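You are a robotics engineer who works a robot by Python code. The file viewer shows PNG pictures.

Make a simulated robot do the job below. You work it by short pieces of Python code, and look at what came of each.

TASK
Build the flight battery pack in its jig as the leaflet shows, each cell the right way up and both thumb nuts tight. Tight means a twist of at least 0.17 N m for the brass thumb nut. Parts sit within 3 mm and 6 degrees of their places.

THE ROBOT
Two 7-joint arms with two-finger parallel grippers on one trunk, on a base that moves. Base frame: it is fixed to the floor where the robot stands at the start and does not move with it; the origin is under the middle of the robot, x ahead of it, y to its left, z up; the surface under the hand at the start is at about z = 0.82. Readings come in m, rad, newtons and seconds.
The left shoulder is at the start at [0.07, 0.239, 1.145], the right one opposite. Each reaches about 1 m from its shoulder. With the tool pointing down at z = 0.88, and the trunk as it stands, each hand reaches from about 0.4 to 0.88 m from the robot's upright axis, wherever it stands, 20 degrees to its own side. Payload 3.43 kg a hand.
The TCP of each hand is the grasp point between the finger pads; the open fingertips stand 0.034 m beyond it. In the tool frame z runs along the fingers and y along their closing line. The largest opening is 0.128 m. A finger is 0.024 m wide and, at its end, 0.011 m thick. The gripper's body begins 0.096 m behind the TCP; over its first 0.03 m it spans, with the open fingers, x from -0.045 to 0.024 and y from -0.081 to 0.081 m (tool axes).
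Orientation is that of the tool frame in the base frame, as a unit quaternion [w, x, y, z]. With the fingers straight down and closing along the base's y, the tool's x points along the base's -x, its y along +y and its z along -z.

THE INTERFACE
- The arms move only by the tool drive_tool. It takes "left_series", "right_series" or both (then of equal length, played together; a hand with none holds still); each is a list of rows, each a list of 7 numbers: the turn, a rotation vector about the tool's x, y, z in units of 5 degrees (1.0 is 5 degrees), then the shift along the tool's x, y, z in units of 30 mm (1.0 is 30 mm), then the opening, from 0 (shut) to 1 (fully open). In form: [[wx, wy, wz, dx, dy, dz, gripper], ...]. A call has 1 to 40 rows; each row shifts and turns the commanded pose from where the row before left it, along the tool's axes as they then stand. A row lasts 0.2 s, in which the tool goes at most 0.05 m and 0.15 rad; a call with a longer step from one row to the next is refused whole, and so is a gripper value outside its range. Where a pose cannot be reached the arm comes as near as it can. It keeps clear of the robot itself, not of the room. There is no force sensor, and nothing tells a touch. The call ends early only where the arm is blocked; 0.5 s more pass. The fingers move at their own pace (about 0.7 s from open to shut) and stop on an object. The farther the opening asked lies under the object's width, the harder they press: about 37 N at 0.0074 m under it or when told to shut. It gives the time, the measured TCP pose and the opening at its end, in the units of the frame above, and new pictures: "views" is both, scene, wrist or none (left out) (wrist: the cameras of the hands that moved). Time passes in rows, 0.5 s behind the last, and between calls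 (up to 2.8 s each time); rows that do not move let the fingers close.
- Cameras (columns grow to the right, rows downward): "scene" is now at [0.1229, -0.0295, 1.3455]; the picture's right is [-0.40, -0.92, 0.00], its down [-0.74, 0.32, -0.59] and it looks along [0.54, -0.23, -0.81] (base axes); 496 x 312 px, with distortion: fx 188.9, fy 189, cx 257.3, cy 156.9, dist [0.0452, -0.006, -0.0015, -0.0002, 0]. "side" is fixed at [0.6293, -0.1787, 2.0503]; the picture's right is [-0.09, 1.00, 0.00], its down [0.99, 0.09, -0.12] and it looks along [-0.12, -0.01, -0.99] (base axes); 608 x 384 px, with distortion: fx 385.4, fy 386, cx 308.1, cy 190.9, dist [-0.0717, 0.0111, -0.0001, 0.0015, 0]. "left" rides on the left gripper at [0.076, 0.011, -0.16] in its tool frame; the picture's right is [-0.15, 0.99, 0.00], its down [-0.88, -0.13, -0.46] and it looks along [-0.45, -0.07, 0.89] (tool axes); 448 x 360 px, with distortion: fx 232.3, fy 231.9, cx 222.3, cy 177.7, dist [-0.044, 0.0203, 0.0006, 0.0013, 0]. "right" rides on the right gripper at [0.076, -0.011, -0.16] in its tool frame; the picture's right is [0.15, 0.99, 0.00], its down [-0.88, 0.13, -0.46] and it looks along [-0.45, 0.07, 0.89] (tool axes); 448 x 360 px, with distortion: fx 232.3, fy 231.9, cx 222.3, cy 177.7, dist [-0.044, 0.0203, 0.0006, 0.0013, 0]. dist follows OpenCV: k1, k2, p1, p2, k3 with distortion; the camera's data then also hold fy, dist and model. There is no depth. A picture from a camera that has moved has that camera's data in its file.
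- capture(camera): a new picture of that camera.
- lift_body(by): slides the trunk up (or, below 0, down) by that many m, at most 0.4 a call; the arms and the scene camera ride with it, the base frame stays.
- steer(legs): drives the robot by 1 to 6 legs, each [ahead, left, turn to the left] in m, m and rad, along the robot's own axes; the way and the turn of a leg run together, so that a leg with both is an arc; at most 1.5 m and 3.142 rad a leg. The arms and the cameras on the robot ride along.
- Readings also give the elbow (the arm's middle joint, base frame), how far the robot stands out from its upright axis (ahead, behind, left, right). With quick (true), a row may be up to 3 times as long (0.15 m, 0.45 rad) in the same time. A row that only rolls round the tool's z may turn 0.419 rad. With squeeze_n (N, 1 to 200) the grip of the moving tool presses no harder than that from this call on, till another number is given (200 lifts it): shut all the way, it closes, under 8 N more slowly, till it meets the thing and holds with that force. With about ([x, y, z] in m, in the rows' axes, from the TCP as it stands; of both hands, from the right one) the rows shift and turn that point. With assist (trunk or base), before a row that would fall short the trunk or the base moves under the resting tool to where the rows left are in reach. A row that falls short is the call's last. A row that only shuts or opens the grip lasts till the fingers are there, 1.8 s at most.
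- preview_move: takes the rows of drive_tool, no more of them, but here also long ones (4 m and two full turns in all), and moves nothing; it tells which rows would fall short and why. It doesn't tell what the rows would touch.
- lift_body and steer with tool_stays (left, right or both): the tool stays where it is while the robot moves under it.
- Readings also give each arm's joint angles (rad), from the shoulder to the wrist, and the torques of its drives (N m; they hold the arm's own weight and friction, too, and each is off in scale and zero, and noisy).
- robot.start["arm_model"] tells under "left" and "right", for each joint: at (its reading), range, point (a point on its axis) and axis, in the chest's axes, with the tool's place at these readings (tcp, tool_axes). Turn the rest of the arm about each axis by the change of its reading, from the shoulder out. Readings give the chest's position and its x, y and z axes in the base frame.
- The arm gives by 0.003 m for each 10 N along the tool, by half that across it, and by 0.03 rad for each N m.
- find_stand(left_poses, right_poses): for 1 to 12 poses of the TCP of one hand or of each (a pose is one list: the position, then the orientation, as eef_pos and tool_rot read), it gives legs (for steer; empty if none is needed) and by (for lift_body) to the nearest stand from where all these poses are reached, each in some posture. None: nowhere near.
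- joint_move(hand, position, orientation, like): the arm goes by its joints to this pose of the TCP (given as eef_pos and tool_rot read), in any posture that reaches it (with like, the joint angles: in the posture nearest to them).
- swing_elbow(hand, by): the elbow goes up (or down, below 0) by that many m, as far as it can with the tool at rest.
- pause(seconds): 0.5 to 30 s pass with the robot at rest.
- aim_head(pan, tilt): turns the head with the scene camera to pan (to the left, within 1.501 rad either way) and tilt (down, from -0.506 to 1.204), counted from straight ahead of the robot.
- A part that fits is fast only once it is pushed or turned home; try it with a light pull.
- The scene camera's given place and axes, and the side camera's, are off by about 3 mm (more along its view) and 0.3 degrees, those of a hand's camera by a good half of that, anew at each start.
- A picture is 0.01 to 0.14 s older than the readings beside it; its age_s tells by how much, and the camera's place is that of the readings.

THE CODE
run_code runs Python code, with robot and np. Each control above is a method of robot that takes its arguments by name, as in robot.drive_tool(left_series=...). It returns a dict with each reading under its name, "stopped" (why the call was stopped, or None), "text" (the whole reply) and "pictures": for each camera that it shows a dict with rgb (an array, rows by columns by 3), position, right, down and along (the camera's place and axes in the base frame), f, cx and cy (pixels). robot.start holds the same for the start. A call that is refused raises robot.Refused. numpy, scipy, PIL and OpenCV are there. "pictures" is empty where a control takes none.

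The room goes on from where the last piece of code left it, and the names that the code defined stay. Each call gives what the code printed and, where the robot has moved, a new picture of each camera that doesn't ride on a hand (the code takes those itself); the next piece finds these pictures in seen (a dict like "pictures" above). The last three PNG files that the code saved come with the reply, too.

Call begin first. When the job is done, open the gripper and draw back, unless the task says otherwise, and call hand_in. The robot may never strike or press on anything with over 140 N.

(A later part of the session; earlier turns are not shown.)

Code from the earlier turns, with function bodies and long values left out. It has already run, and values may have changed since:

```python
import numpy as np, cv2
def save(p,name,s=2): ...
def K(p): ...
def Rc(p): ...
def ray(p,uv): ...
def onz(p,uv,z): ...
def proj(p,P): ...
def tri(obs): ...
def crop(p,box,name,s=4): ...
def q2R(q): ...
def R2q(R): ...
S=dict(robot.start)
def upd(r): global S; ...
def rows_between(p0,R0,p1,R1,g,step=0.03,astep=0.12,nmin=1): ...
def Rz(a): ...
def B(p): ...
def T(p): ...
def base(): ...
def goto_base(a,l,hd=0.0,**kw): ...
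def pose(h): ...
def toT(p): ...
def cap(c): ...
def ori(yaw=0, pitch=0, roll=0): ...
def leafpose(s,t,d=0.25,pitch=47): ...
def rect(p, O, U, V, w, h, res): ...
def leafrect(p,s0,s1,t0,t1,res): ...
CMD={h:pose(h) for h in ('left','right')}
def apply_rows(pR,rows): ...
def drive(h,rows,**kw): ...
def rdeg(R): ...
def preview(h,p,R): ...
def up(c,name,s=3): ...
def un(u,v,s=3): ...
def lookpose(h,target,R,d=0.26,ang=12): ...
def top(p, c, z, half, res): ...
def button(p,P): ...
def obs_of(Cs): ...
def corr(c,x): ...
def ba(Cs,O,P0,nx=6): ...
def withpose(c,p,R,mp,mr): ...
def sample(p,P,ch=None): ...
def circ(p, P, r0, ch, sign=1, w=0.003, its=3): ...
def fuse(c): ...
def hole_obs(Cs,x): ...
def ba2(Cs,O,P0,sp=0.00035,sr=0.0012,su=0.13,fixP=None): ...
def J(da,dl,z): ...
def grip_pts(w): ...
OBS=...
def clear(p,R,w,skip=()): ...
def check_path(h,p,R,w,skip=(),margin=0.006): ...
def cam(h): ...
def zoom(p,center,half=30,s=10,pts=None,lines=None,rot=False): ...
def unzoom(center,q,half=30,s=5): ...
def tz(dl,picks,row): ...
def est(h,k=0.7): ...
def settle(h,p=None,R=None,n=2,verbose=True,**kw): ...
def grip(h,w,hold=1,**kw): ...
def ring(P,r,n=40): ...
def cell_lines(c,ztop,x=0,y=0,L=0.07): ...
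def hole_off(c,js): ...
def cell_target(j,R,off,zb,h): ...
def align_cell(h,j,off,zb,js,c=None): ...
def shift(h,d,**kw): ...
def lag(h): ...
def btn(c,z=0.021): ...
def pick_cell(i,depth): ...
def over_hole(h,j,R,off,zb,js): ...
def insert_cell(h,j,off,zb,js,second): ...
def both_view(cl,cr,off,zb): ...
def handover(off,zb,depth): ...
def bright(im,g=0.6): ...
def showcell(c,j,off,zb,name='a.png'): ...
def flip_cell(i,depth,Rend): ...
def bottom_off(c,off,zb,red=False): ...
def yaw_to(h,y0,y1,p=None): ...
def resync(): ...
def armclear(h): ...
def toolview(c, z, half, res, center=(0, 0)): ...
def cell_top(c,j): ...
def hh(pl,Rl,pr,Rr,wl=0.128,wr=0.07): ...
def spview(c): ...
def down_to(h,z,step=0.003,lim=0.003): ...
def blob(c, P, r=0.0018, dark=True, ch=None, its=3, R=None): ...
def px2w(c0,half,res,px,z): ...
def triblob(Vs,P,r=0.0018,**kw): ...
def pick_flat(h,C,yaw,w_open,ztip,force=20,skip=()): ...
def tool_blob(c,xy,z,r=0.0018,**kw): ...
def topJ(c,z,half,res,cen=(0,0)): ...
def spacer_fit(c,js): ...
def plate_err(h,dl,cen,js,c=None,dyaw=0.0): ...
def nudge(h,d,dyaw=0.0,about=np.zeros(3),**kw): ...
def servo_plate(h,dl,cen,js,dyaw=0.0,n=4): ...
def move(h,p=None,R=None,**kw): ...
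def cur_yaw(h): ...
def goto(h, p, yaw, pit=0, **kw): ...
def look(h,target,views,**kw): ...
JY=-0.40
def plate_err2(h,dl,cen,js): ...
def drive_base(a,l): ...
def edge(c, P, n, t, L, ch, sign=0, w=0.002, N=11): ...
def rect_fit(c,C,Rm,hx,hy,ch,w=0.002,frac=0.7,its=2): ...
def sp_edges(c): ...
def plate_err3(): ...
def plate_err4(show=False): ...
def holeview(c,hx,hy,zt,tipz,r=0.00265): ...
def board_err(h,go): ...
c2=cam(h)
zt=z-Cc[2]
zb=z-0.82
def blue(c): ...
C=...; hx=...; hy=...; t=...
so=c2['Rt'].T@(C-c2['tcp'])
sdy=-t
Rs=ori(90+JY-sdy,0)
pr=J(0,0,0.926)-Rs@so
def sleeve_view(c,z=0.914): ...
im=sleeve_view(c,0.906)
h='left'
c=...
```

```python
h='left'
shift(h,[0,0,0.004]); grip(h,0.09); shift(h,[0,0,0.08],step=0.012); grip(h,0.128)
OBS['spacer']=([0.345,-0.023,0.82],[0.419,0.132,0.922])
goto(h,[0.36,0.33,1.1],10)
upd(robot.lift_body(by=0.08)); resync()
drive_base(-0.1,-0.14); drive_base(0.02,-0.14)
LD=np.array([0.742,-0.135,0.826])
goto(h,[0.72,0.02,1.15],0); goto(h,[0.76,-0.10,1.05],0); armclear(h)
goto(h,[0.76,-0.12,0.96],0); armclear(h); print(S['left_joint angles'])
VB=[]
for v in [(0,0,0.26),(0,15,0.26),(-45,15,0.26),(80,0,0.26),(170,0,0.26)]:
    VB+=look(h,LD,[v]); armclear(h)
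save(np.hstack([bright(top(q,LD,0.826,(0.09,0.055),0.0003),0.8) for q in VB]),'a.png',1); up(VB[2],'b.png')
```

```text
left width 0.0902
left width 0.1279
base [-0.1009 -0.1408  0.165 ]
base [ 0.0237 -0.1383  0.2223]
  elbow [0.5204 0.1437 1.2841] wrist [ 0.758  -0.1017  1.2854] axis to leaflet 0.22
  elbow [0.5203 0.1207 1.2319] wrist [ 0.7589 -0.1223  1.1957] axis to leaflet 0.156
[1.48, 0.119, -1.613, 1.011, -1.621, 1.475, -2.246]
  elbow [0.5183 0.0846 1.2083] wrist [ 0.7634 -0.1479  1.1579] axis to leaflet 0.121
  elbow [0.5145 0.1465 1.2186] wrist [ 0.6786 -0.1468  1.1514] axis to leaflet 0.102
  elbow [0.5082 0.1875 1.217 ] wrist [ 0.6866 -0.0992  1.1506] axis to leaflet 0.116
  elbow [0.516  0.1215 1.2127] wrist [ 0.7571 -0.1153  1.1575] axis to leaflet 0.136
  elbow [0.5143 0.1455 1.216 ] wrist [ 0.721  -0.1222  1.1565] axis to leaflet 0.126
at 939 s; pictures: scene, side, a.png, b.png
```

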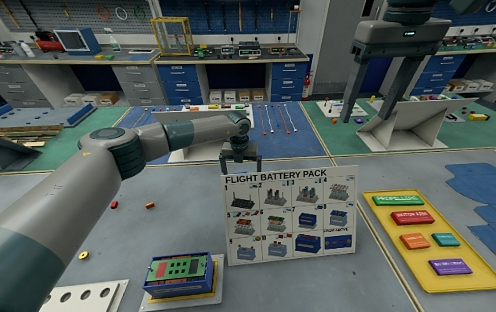

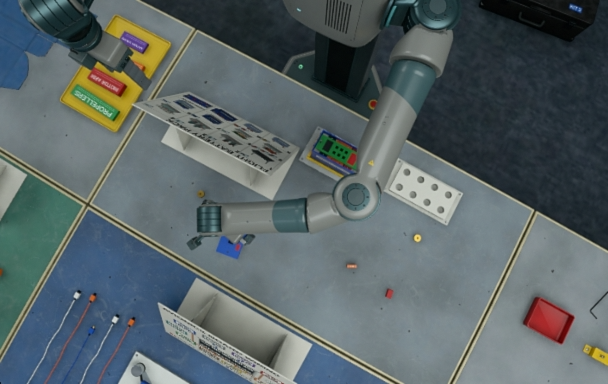

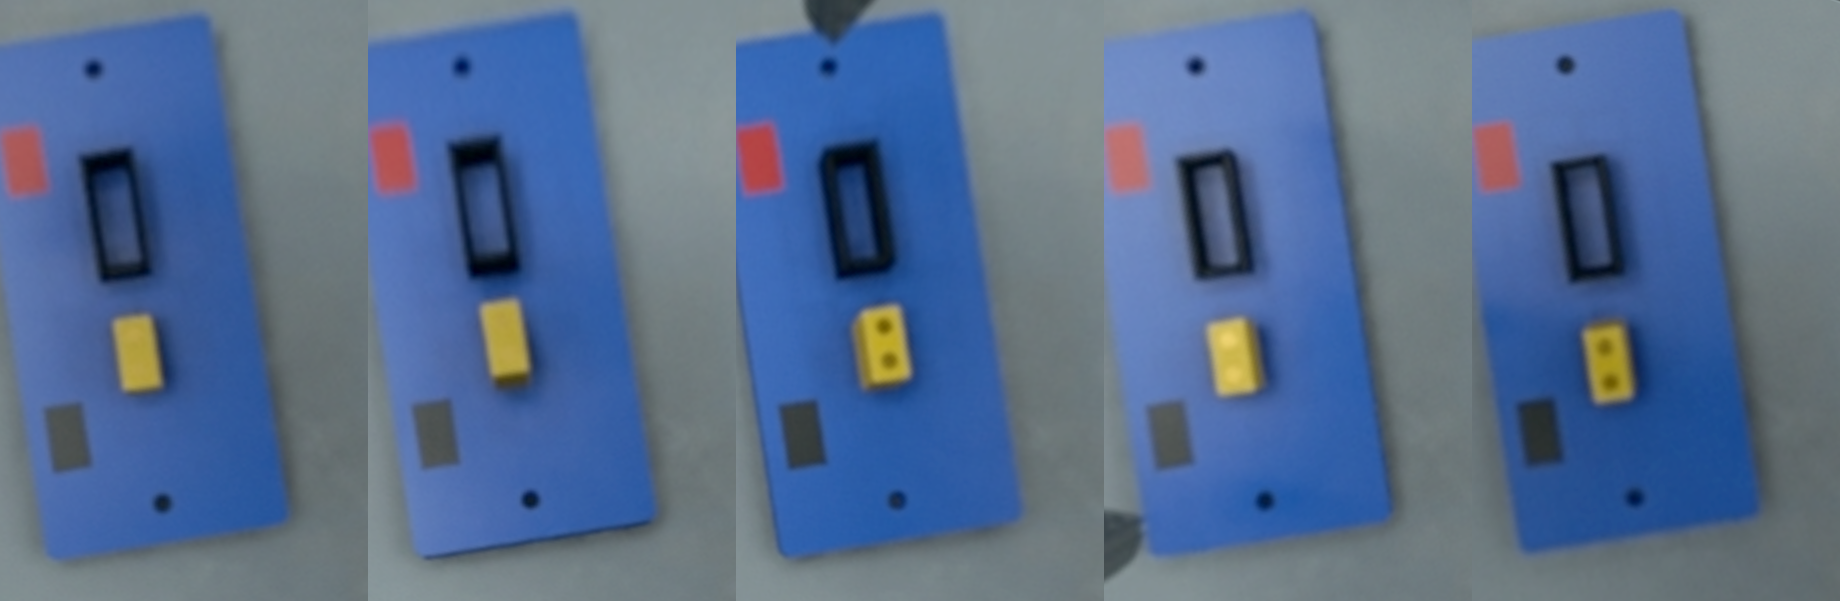

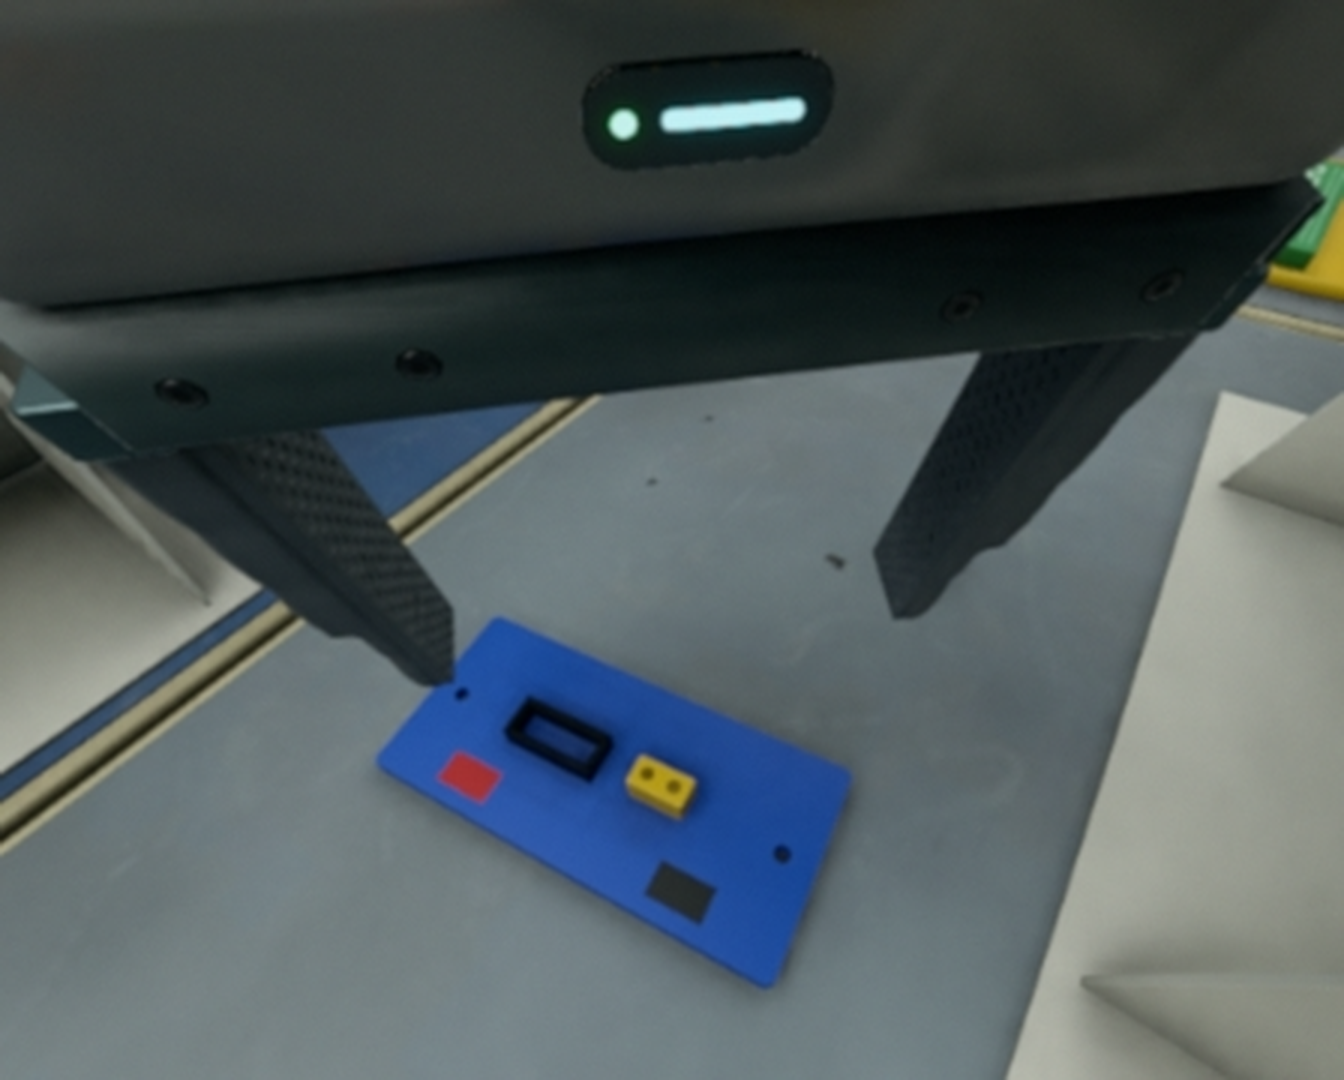

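```python
VLid=VB
Hh=[triblob(VB,px2w(LD,(0.09,0.055),0.0003,q,0.826),r=0.0026) for q in ((93,67),(162,500))]
d=Hh[0]-Hh[1]; Cc=(Hh[0]+Hh[1])/2; yaw=np.degrees(np.arctan2(d[1],d[0])); print(Cc,np.linalg.norm(d),yaw); LidC=Cc.copy(); LidY=yaw
h='left'; goto(h,[Cc[0],Cc[1],0.93],yaw); Rg=ori(yaw,0); sk=('table',)
move(h,[Cc[0],Cc[1],0.90],Rg,g=0.086/0.128,quiet=True); armclear(h)
settle(h,[Cc[0],Cc[1],0.867],Rg,n=2,skip=sk); armclear(h)
c0=settle(h,[Cc[0],Cc[1],0.858],Rg,n=1,skip=sk,step=0.004)
for zz in (0.855,0.852): c,ok=down_to(h,zz)
armclear(h)
save(bright(toolview(c,c['tcp'][2]-Cc[2],(0.085,0.055),0.00025),0.8),'a.png',1)
```

```text
[ 0.8123 -0.1078  0.8254] [0.7 0.3 0.1 0.4 0.3]
   [ 0.6819 -0.1285  0.8251] [0.8 0.4 0.2 0.4 0.5]
[ 0.7471 -0.1181  0.8252] 0.13204778255793248 9.01333393762689
  elbow [0.5157 0.1216 1.206 ] wrist [ 0.7457 -0.1206  1.1358] axis to leaflet 0.122
  left off [-1.4 -1.9  1.3] [0.22 0.17 0.22]
  left off [ 0.7 -1.  -1. ] [-0.36 -0.26 -0.31]
  left now [ 0.7477 -0.1164  0.8671] [0.5 1.7 0.1] [-0.21 -0.28  0.06] w 0.086
  elbow [0.5109 0.1219 1.1844] wrist [ 0.7468 -0.1157  1.1032] axis to leaflet 0.109
  left off [ 1.   0.5 -0.4] [-0.22 -0.18  0.14]
  left now [ 0.7471 -0.119   0.858 ] [-0.  -0.9 -0. ] [ 0.28 -0.18 -0.29] w 0.086
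  lag mm [ 0.   1.4 -0.2] [ 0.3  -0.17 -0.32] z 0.8548 w 0.086
  lag mm [-0.1  0.9  2.1] [ 0.07 -0.32 -0.2 ] z 0.8541 w 0.0861
  elbow [0.5096 0.1135 1.1791] wrist [ 0.746  -0.1171  1.0896] axis to leaflet 0.102
at 951 s; pictures: scene, side, a.png
```

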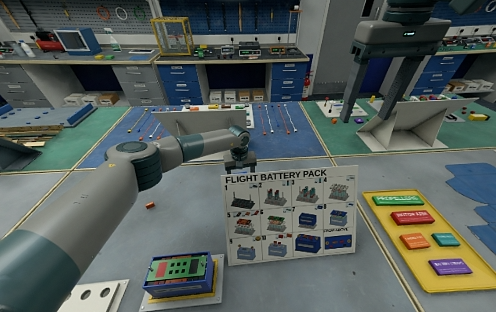

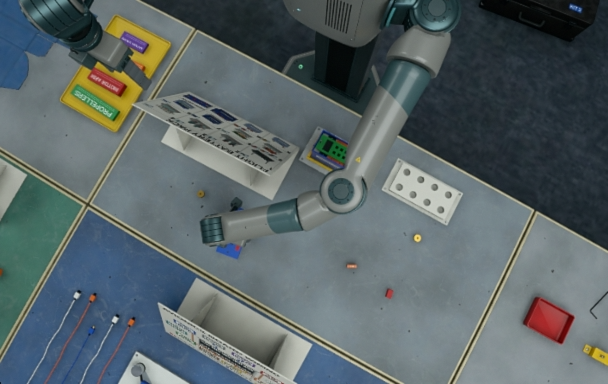

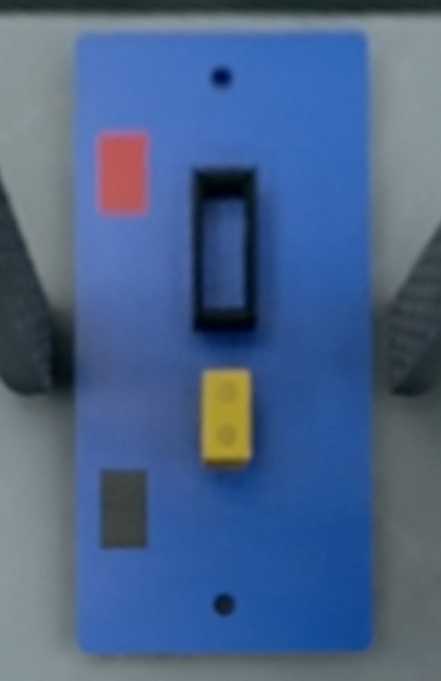

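```python
h='left'
shift(h,[0,0,0.0027]); c0=lag(h)
grip(h,0,hold=3,squeeze_n=25); c1=lag(h); z=(c0['tcp'][2]+c1['tcp'][2]+CMD[h][0][2])/3
shift(h,[0,0,0.010],step=0.003); shift(h,[0,0,0.05]); c2=cam(h)
zs=z-0.825; print(zs)
save(np.hstack([bright(toolview(q,zs,(0.085,0.045),0.00025),0.8) for q in (c1,c2)]),'a.png',1)
for q in (c1,c2): print(np.round(np.array([tool_blob(q,(s*0.0658,-0.0),zs,r=0.0026) for s in (1,-1)]).ravel()*1000,2))
```

```text
lag mm [-0.1  1.  -0.5] [ 0.06 -0.31 -0.19] z 0.8542 w 0.0862
left width 0.0731
  lag mm [-1.3  0.  -0.3] [ 0.07 -0.12 -0.17] z 0.8544 w 0.0731
0.02941426792703339
[ 65.13  -0.2   29.41 -67.11   0.31  29.41]
[ 64.94  -0.43  29.41 -67.68   0.3   29.41]
at 956 s; pictures: scene, side, a.png
```

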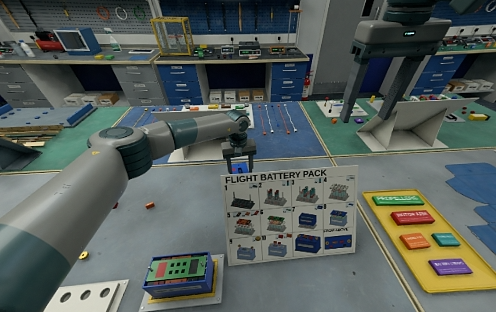

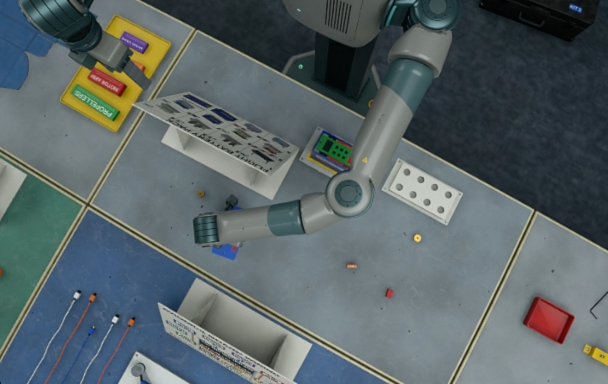

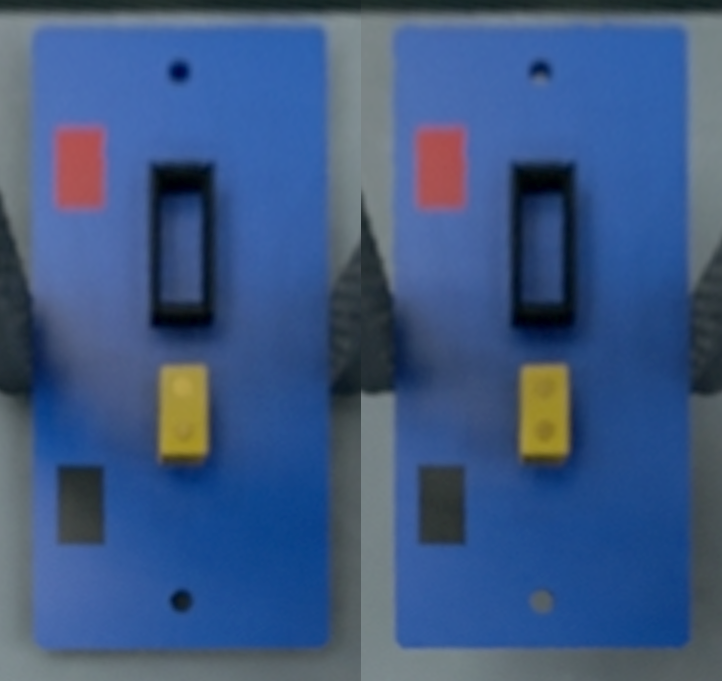

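```python
h='left'; lo=np.array([-0.0010,0.00005,0.0344]); ldy=0.22
move(h,[0.745,-0.118,1.0],quiet=True); goto(h,[0.72,0.02,1.16],20); goto(h,[0.58,0.18,1.2],60)
drive_base(-0.17,-0.14); drive_base(-0.17,0.09)
upd(robot.lift_body(by=-0.08)); resync()
JY=-0.25; RJ=Rz(np.radians(JY)); Rl=ori(90+JY-ldy,0)
goto(h,J(0,0.045,1.03),90+JY-ldy)
VL=[]
for da,dl,zz in ((0,0.045,0.99),(0.01,0.03,0.985),(-0.01,0.035,0.99)):
    move(h,J(da,dl,zz),Rl,quiet=True,hold=3,skip=('studL',),step=0.015); VL.append(cam(h))
save(np.hstack([zoom(q,(222,95),85,3,pts=[J(0,-0.0658,0.943),J(0.056,-0.1,0.8285),J(-0.056,-0.1,0.8285)]) for q in VL]),'a.png',1)
```

```text
base [-0.1689 -0.1444  0.5087]
base [-0.1708  0.0901 -0.3507]
at 975 s; pictures: scene, side, a.png
```

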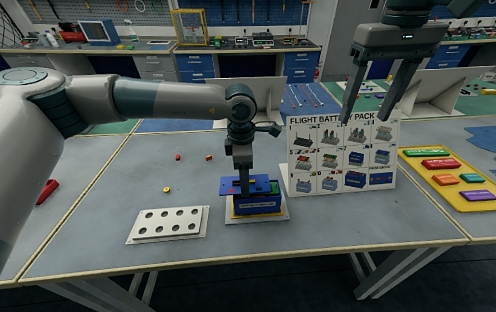

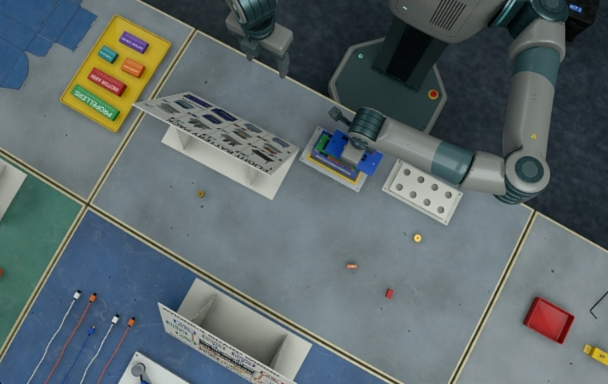

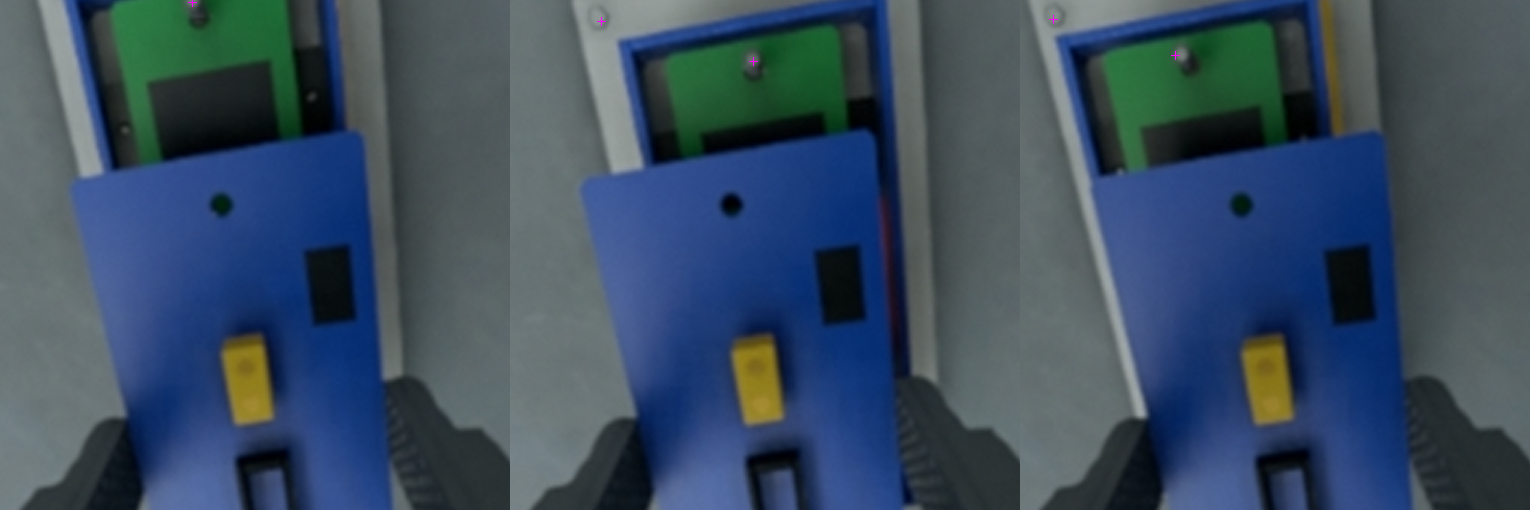

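```python
def jig_edges(c):
    ch=c['rgb'].astype(np.float32).mean(2); ea,el=RJ[:,0],RJ[:,1]
    e3=edge(c,J(0,-0.11,0.826),el,ea,0.05,ch,sign=1,N=21,w=0.004)
    e1=edge(c,J(0.066,-0.09,0.826),ea,el,0.016,ch,sign=-1,w=0.004); e2=edge(c,J(-0.066,-0.09,0.826),ea,el,0.016,ch,sign=1,w=0.004)
    return np.array([(e1[0]+e2[0])/2,e3[0]]),np.degrees(e3[1]),e1[0]-e2[0]
h='left'; VL=[]
for da,dl,zz in ((0,0.022,0.982),(0.006,0.02,0.982),(-0.008,0.02,0.982)):
    move(h,J(da,dl,zz),Rl,quiet=True,hold=3,skip=('studL',),step=0.015); VL.append(cam(h)); print(jig_edges(VL[-1]))
ims=[]
for q in VL:
    a=bright(topJ(q,0.943,(0.012,0.012),0.00006,cen=(0,-0.0658)),0.7); cv2.drawMarker(a,(200,200),(255,0,255),cv2.MARKER_CROSS,15,1)
    b=bright(topJ(q,0.921,(0.012,0.012),0.00006,cen=(0,-0.0658)),0.7); cv2.circle(b,(200,200),44,(255,255,0),1)
    ims.append(np.vstack([a,b]))
save(np.hstack(ims),'a.png',1)
save(zoom(VL[0],(222,90),90,4,lines=[[J(0.066,-0.07,0.826),J(0.066,-0.11,0.826),J(-0.066,-0.11,0.826),J(-0.066,-0.07,0.826)]]),'b.png',1)
```

```text
(array([-0.0001, -0.0001]), np.float64(0.38159157776892755), np.float64(-0.0014135509621109057))
(array([ 0.0006, -0.0006]), np.float64(0.2378537005809131), np.float64(-0.0016088514114667987))
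(array([-0.0003, -0.0008]), np.float64(0.02037180802189802), np.float64(-0.0016341143279893717))
at 978 s; pictures: scene, side, a.png, b.png
```

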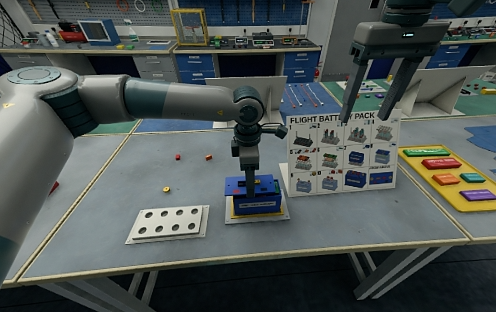

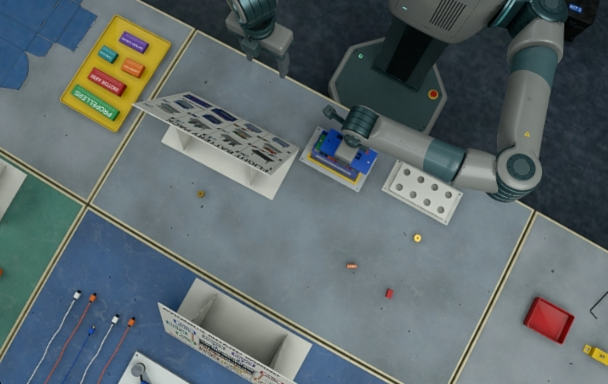

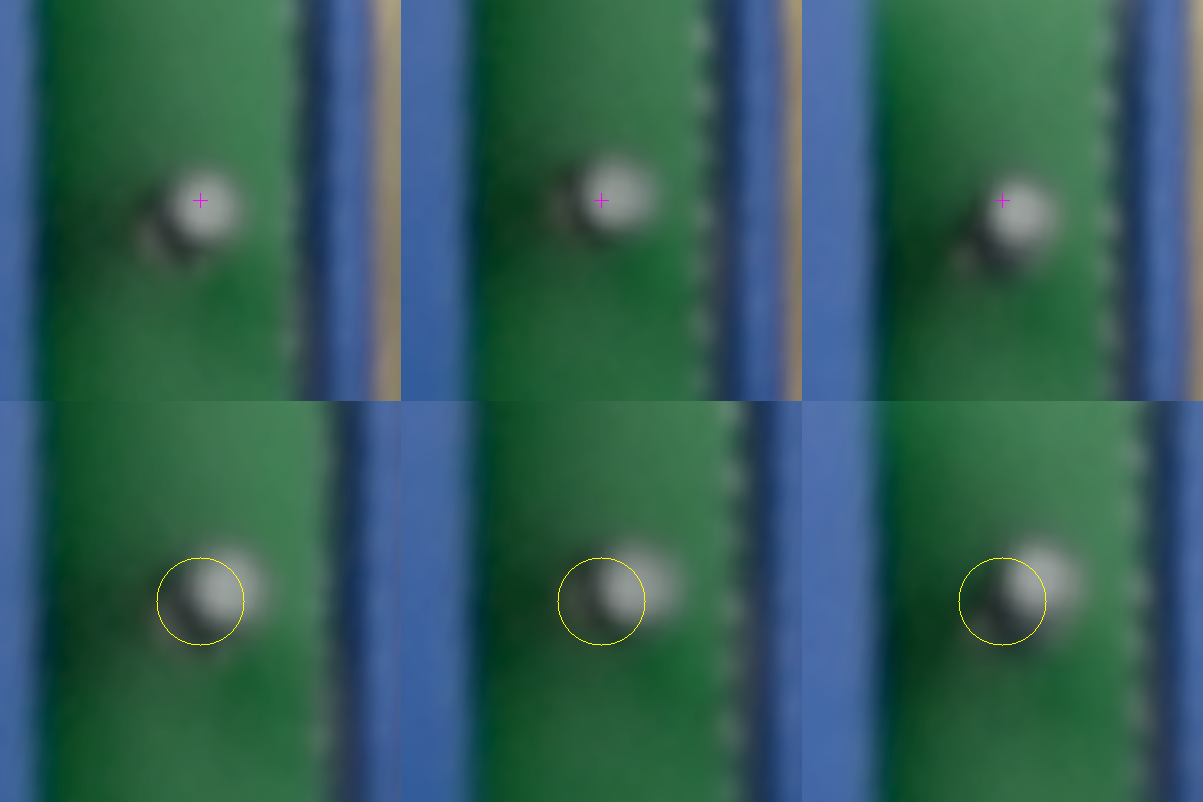

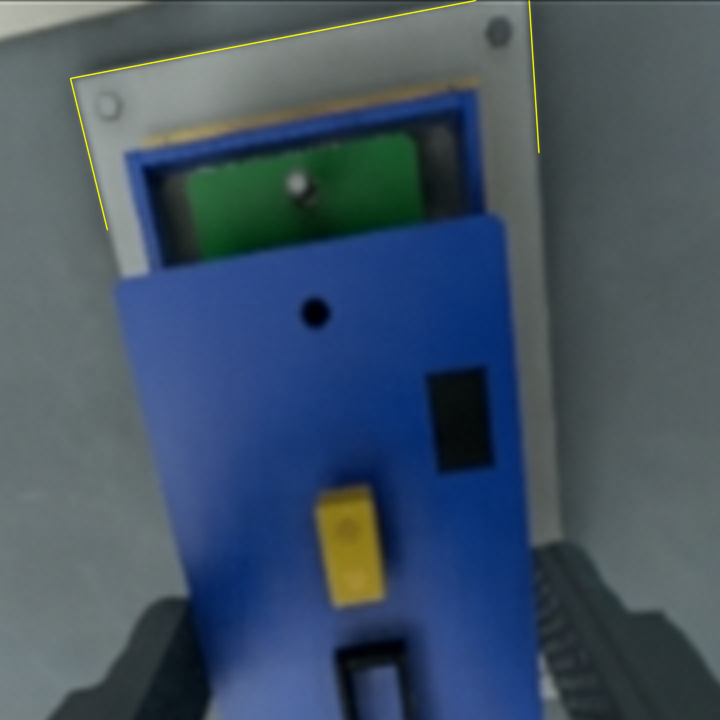

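```python
h='left'; REL=np.array([-0.00039,-0.00009])
def lid_err():
    c=cam(h); d,t,wd=jig_edges(c); e=J(0,-0.066,0.943)+np.r_[d+REL,0]-(c['tcp']+c['Rt']@[0.0651,-0.0002,0.0344])
    y=JY-ldy-np.degrees(np.arctan2(-c['Rt'][1,0],-c['Rt'][0,0])); y=(y+45)%90-45
    print('  d',np.round(d*1000,2),round(t,2),round(wd*1000,1),'need',np.round(e*1000,2),'yaw',round(y,2)); return e,y,c
pr=J(0,0,0.9455)-Rl@lo
c=settle(h,pr,Rl,skip=('studL','studR'),step=0.01,n=2)
for i in range(4):
    e,ye,c=lid_err()
    if np.linalg.norm(e[:2])<0.0003 and abs(ye)<0.2: break
    nudge(h,[0.8*e[0],0.8*e[1],0],0.5*ye,about=np.array([0.065,0,0]))
e,ye,c=lid_err()
save(np.hstack([holeview(c,0.0651,-0.0002,0.0294,0.943),zoom(c,(222,120),120,2)]),'a.png',1)
```

```text
left off [-1.   1.9  0.1] [ 0.09 -0.01 -0.04]
  left off [ 0.5 -0.7 -0.5] [ 0.06 -0.01 -0.06]
  left now [0.3825 0.0532 0.9795] [ 0.6 -0.5 -0.4] [ 0.06 -0.1  -0.06] w 0.0731
  d [0.07 0.73] 0.1 -2.0 need [-0.89  1.22 -2.03] yaw 0.06
  d [-0.04  0.3 ] 0.12 -1.8 need [ 0.72 -0.3  -2.39] yaw 0.03
  d [-0.6   0.07] 0.13 -1.6 need [-0.53 -0.4  -2.6 ] yaw 0.04
  d [ 0.47 -0.07] 0.29 -1.3 need [-0.55  0.58 -3.24] yaw -0.0
  d [ 0.49 -0.87] 0.18 -1.6 need [ 0.2   0.42 -2.1 ] yaw 0.03
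at 983 s; pictures: scene, side, a.png
```

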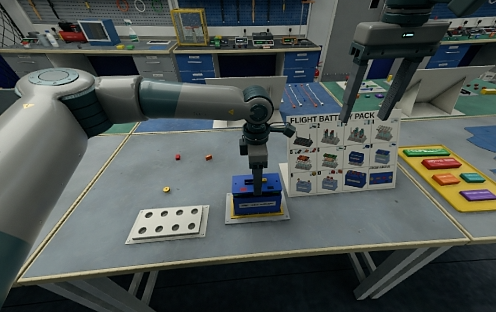

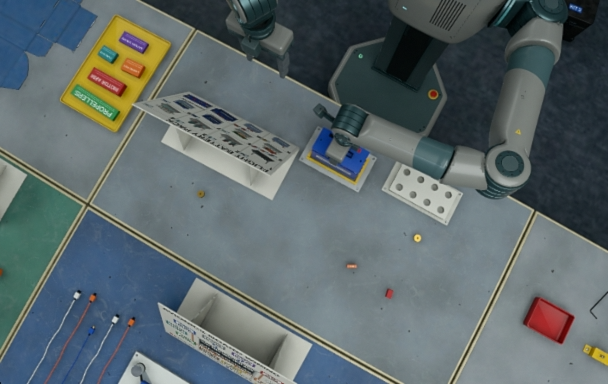

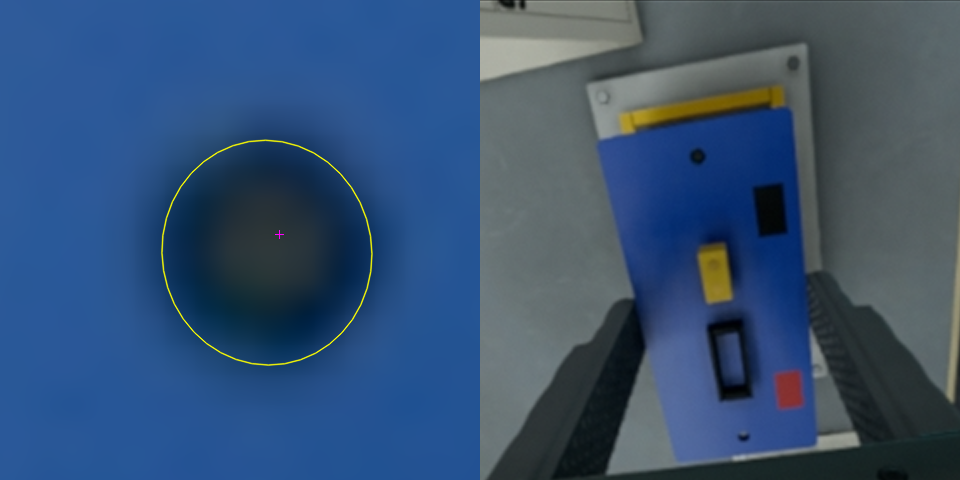

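```python
h='left'
nudge(h,[0.0001,0.0002,-0.001],0.08,about=np.array([0.065,0,0])); e,ye,c=lid_err()
if np.linalg.norm(e[:2])>0.0007: shift(h,[0.6*e[0],0.6*e[1],0]); e,ye,c=lid_err()
for z in (0.974,0.970,0.962,0.957,0.954,0.951):
    c,ok=down_to(h,z,step=0.002,lim=0.0028)
    if not ok: break
save(np.hstack([bright(toolview(c,0.0294,(0.085,0.05),0.00025),0.8),cv2.resize(zoom(c,(222,120),120,3),(681,681))]),'a.png',1)
```

```text
d [ 0.52 -0.9 ] 0.17 -1.6 need [ 0.16  0.41 -2.15] yaw 0.02
  lag mm [ 0.1 -1.3 -0.1] [ 0.02 -0.05 -0.08] z 0.9739 w 0.0731
  lag mm [-0.5 -0.7  0.8] [ 0.05 -0.05 -0.1 ] z 0.9708 w 0.0731
  lag mm [ 0.9 -1.   0.3] [ 0.04 -0.12 -0.16] z 0.9623 w 0.0731
  lag mm [-0.2 -1.5 -0.4] [ 0.08 -0.12 -0.16] z 0.9566 w 0.0731
  lag mm [-0.3 -1.7  2.2] [ 0.08  0.02 -0.19] z 0.9562 w 0.0731
  lag mm [-0.3 -1.7  5.1] [ 0.08  0.02 -0.19] z 0.9561 w 0.0731
at 989 s; pictures: scene, side, a.png
```

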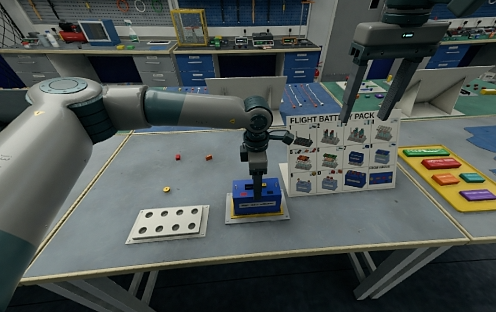

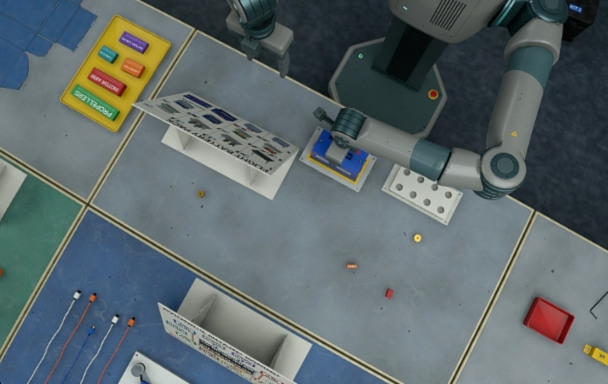

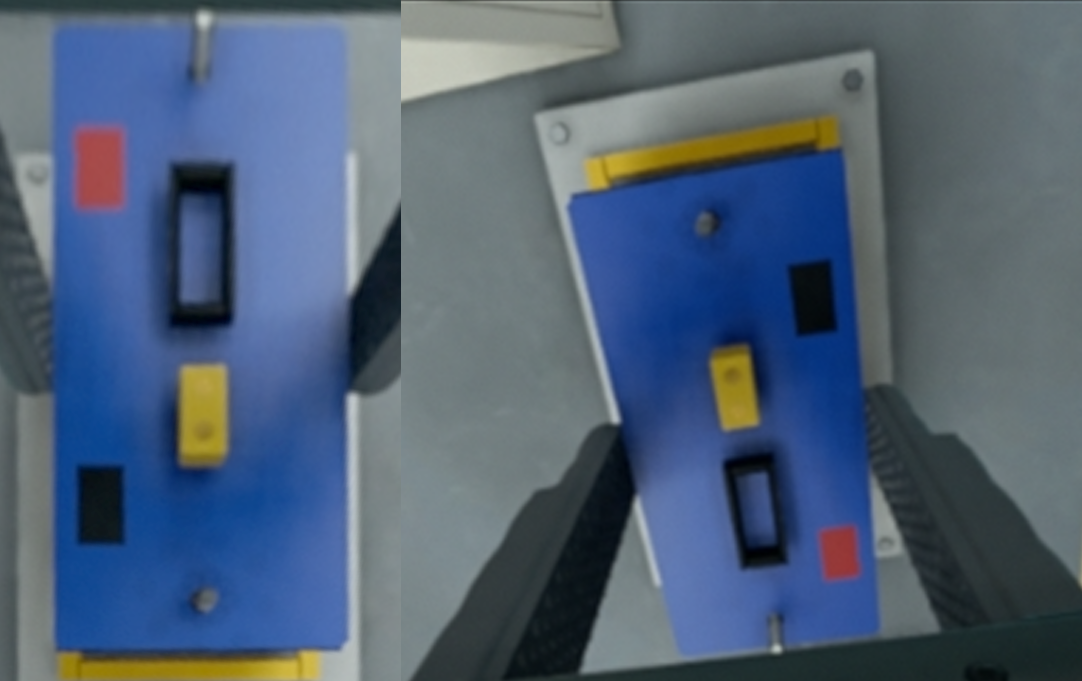

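```python
h='left'
shift(h,[0,0,0.004]); grip(h,0.09); shift(h,[0,0,0.07],step=0.012); grip(h,0.128)
OBS['spacer']=([0.345,-0.023,0.82],[0.419,0.132,0.937])
VP=look(h,J(0,0,0.93),[(90,12,0.25),(90,-12,0.25),(180,0,0.25),(0,-12,0.25),(0,25,0.26)])
save(np.vstack([np.hstack([bright(topJ(q,0.9267,(0.04,0.082),0.00022),0.7) for q in VP[i:i+2]]) for i in (0,2)]),'a.png',1); up(VP[4],'c.png')
goto(h,[0.42,0.33,1.0],0)
N1=np.array([0.487,0.395,0.83])
VB=look(h,N1,[(0,-10,0.24),(90,0,0.24),(180,0,0.24),(0,25,0.24),(-45,50,0.25)])
save(np.hstack([zoom(q,proj(q,N1),22,7,rot=True,pts=[N1]) for q in VB]),'b.png',1)
```

```text
left width 0.0903
left width 0.1281
at 1028 s; pictures: scene, side, a.png, c.png, b.png
```

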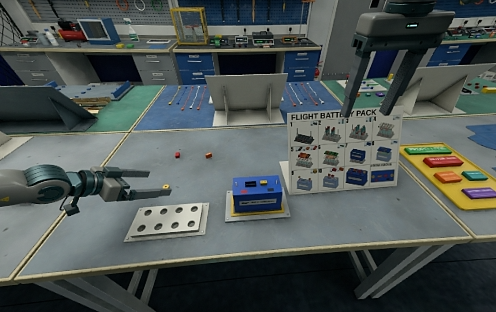

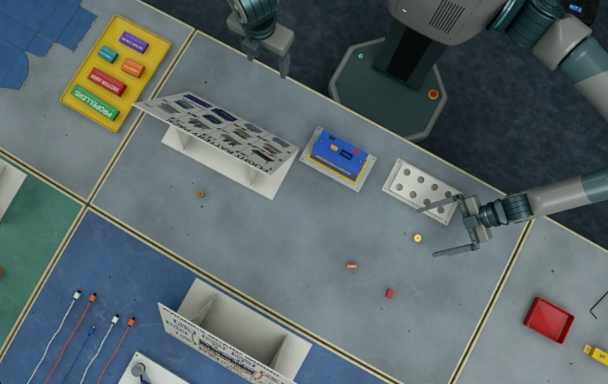

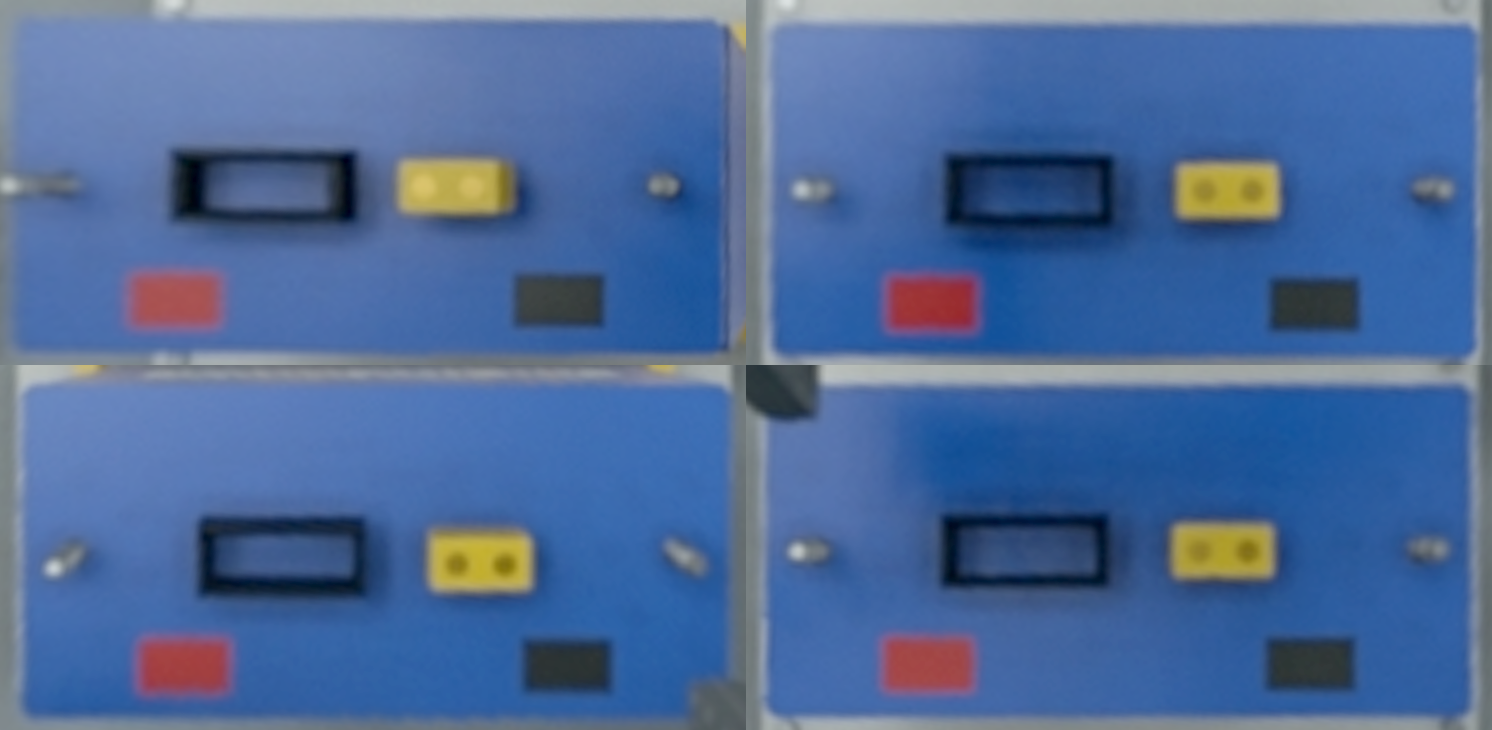

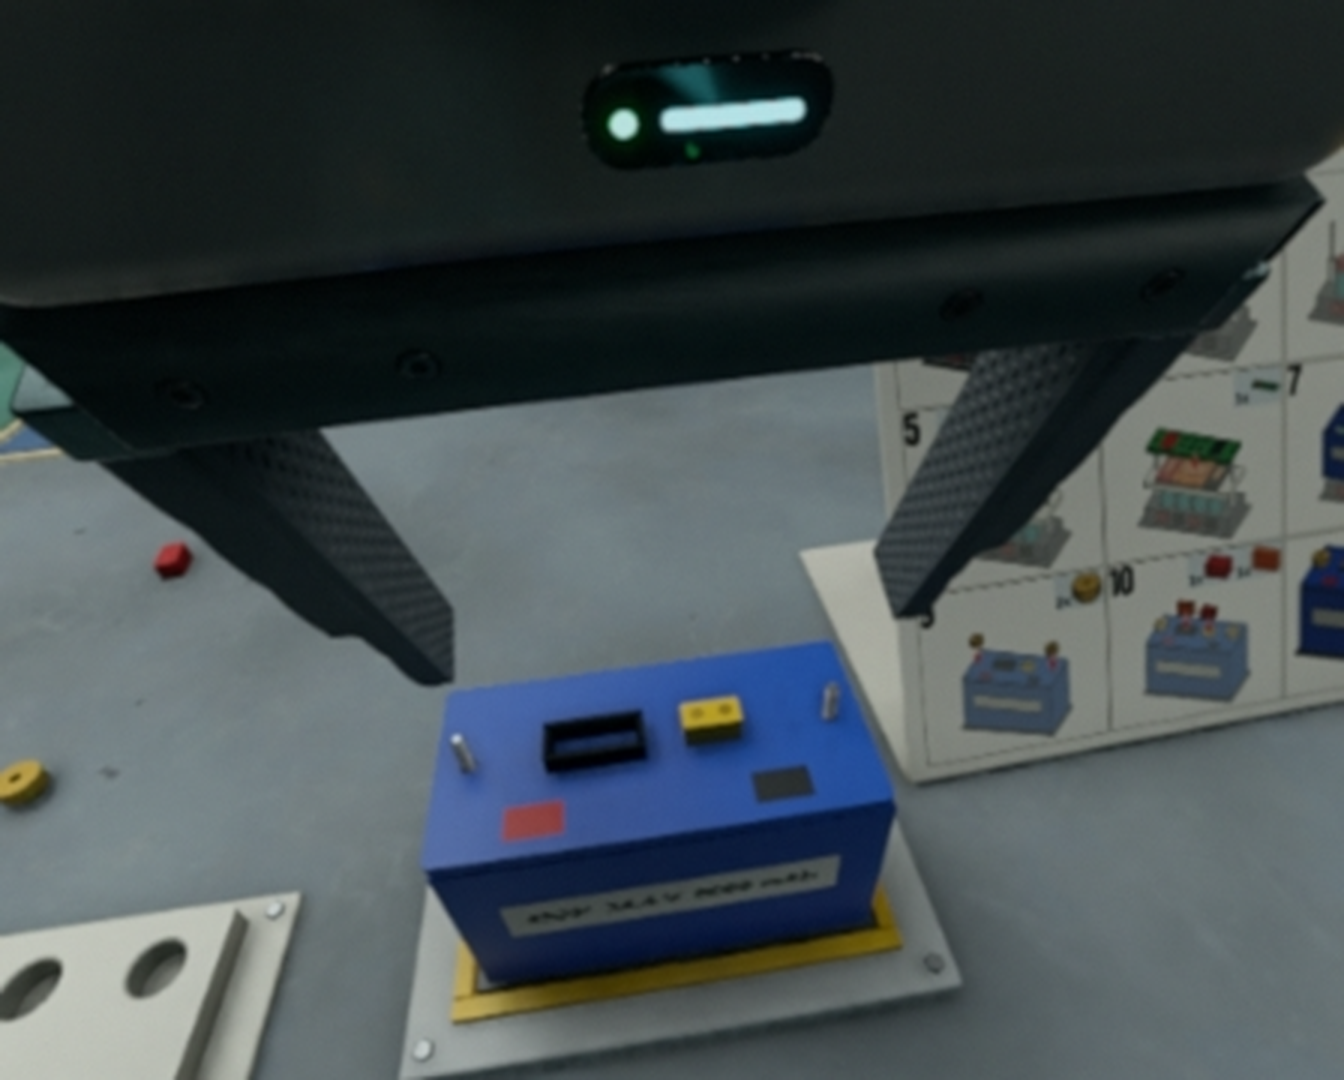

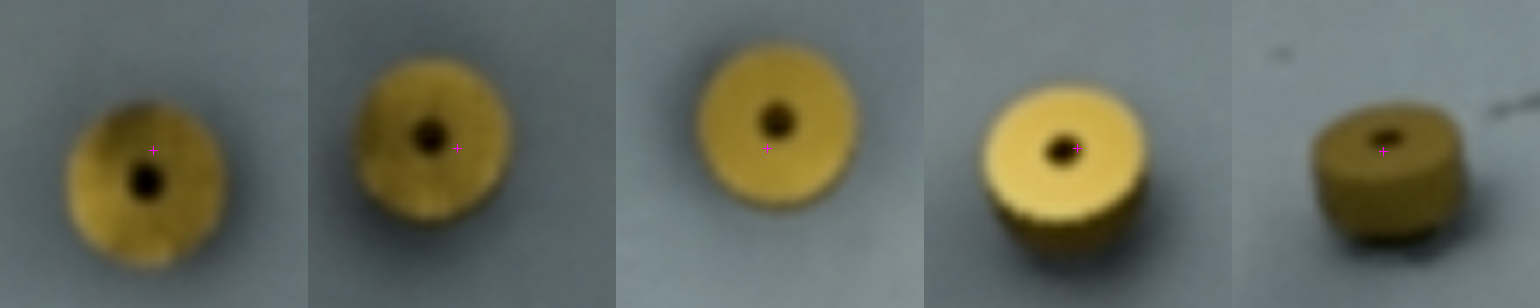

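```python
P0=onz(VB[0],unzoom(proj(VB[0],N1),(308-146,308-181),22,7),0.833)
Nn=triblob(VB[:4],P0,r=0.0025,ch=None)
for q in VB[:3]:
    im=q['rgb'].astype(np.float32); print(circ(q,Nn,0.0115,im[...,0]-im[...,2],-1))
# lid features
def yel(c): im=c['rgb'].astype(np.float32); return im[...,0]-im[...,2]
ims=[]
for q in VP:
    ims.append(np.vstack([bright(topJ(q,z,(0.016,0.045),0.00025),0.55) for z in (0.9267,0.933,0.936,0.939)]))
save(np.hstack(ims),'a.png',1)
ims=[np.hstack([bright(zoom(c,proj(c,J(0,dl,0.943)),12,11,pts=[J(0,dl,0.943)]),0.8) for c in VP]) for dl in (0.0658,-0.0658)]
save(np.vstack(ims),'b.png',1)
```

```text
[0.4836 0.3966 0.8338] [0.8 0.5 0.8 0.5]
(array([0.4826, 0.3966, 0.8338]), np.float64(0.010874672702760612), np.float64(0.00016958779669365586))
(array([0.4834, 0.3962, 0.8338]), np.float64(0.011034397572641193), np.float64(0.00019446394232224668))
(array([0.4847, 0.3969, 0.8338]), np.float64(0.010961342807592282), np.float64(0.00019484173058160242))
at 1028 s; pictures: a.png, b.png
```

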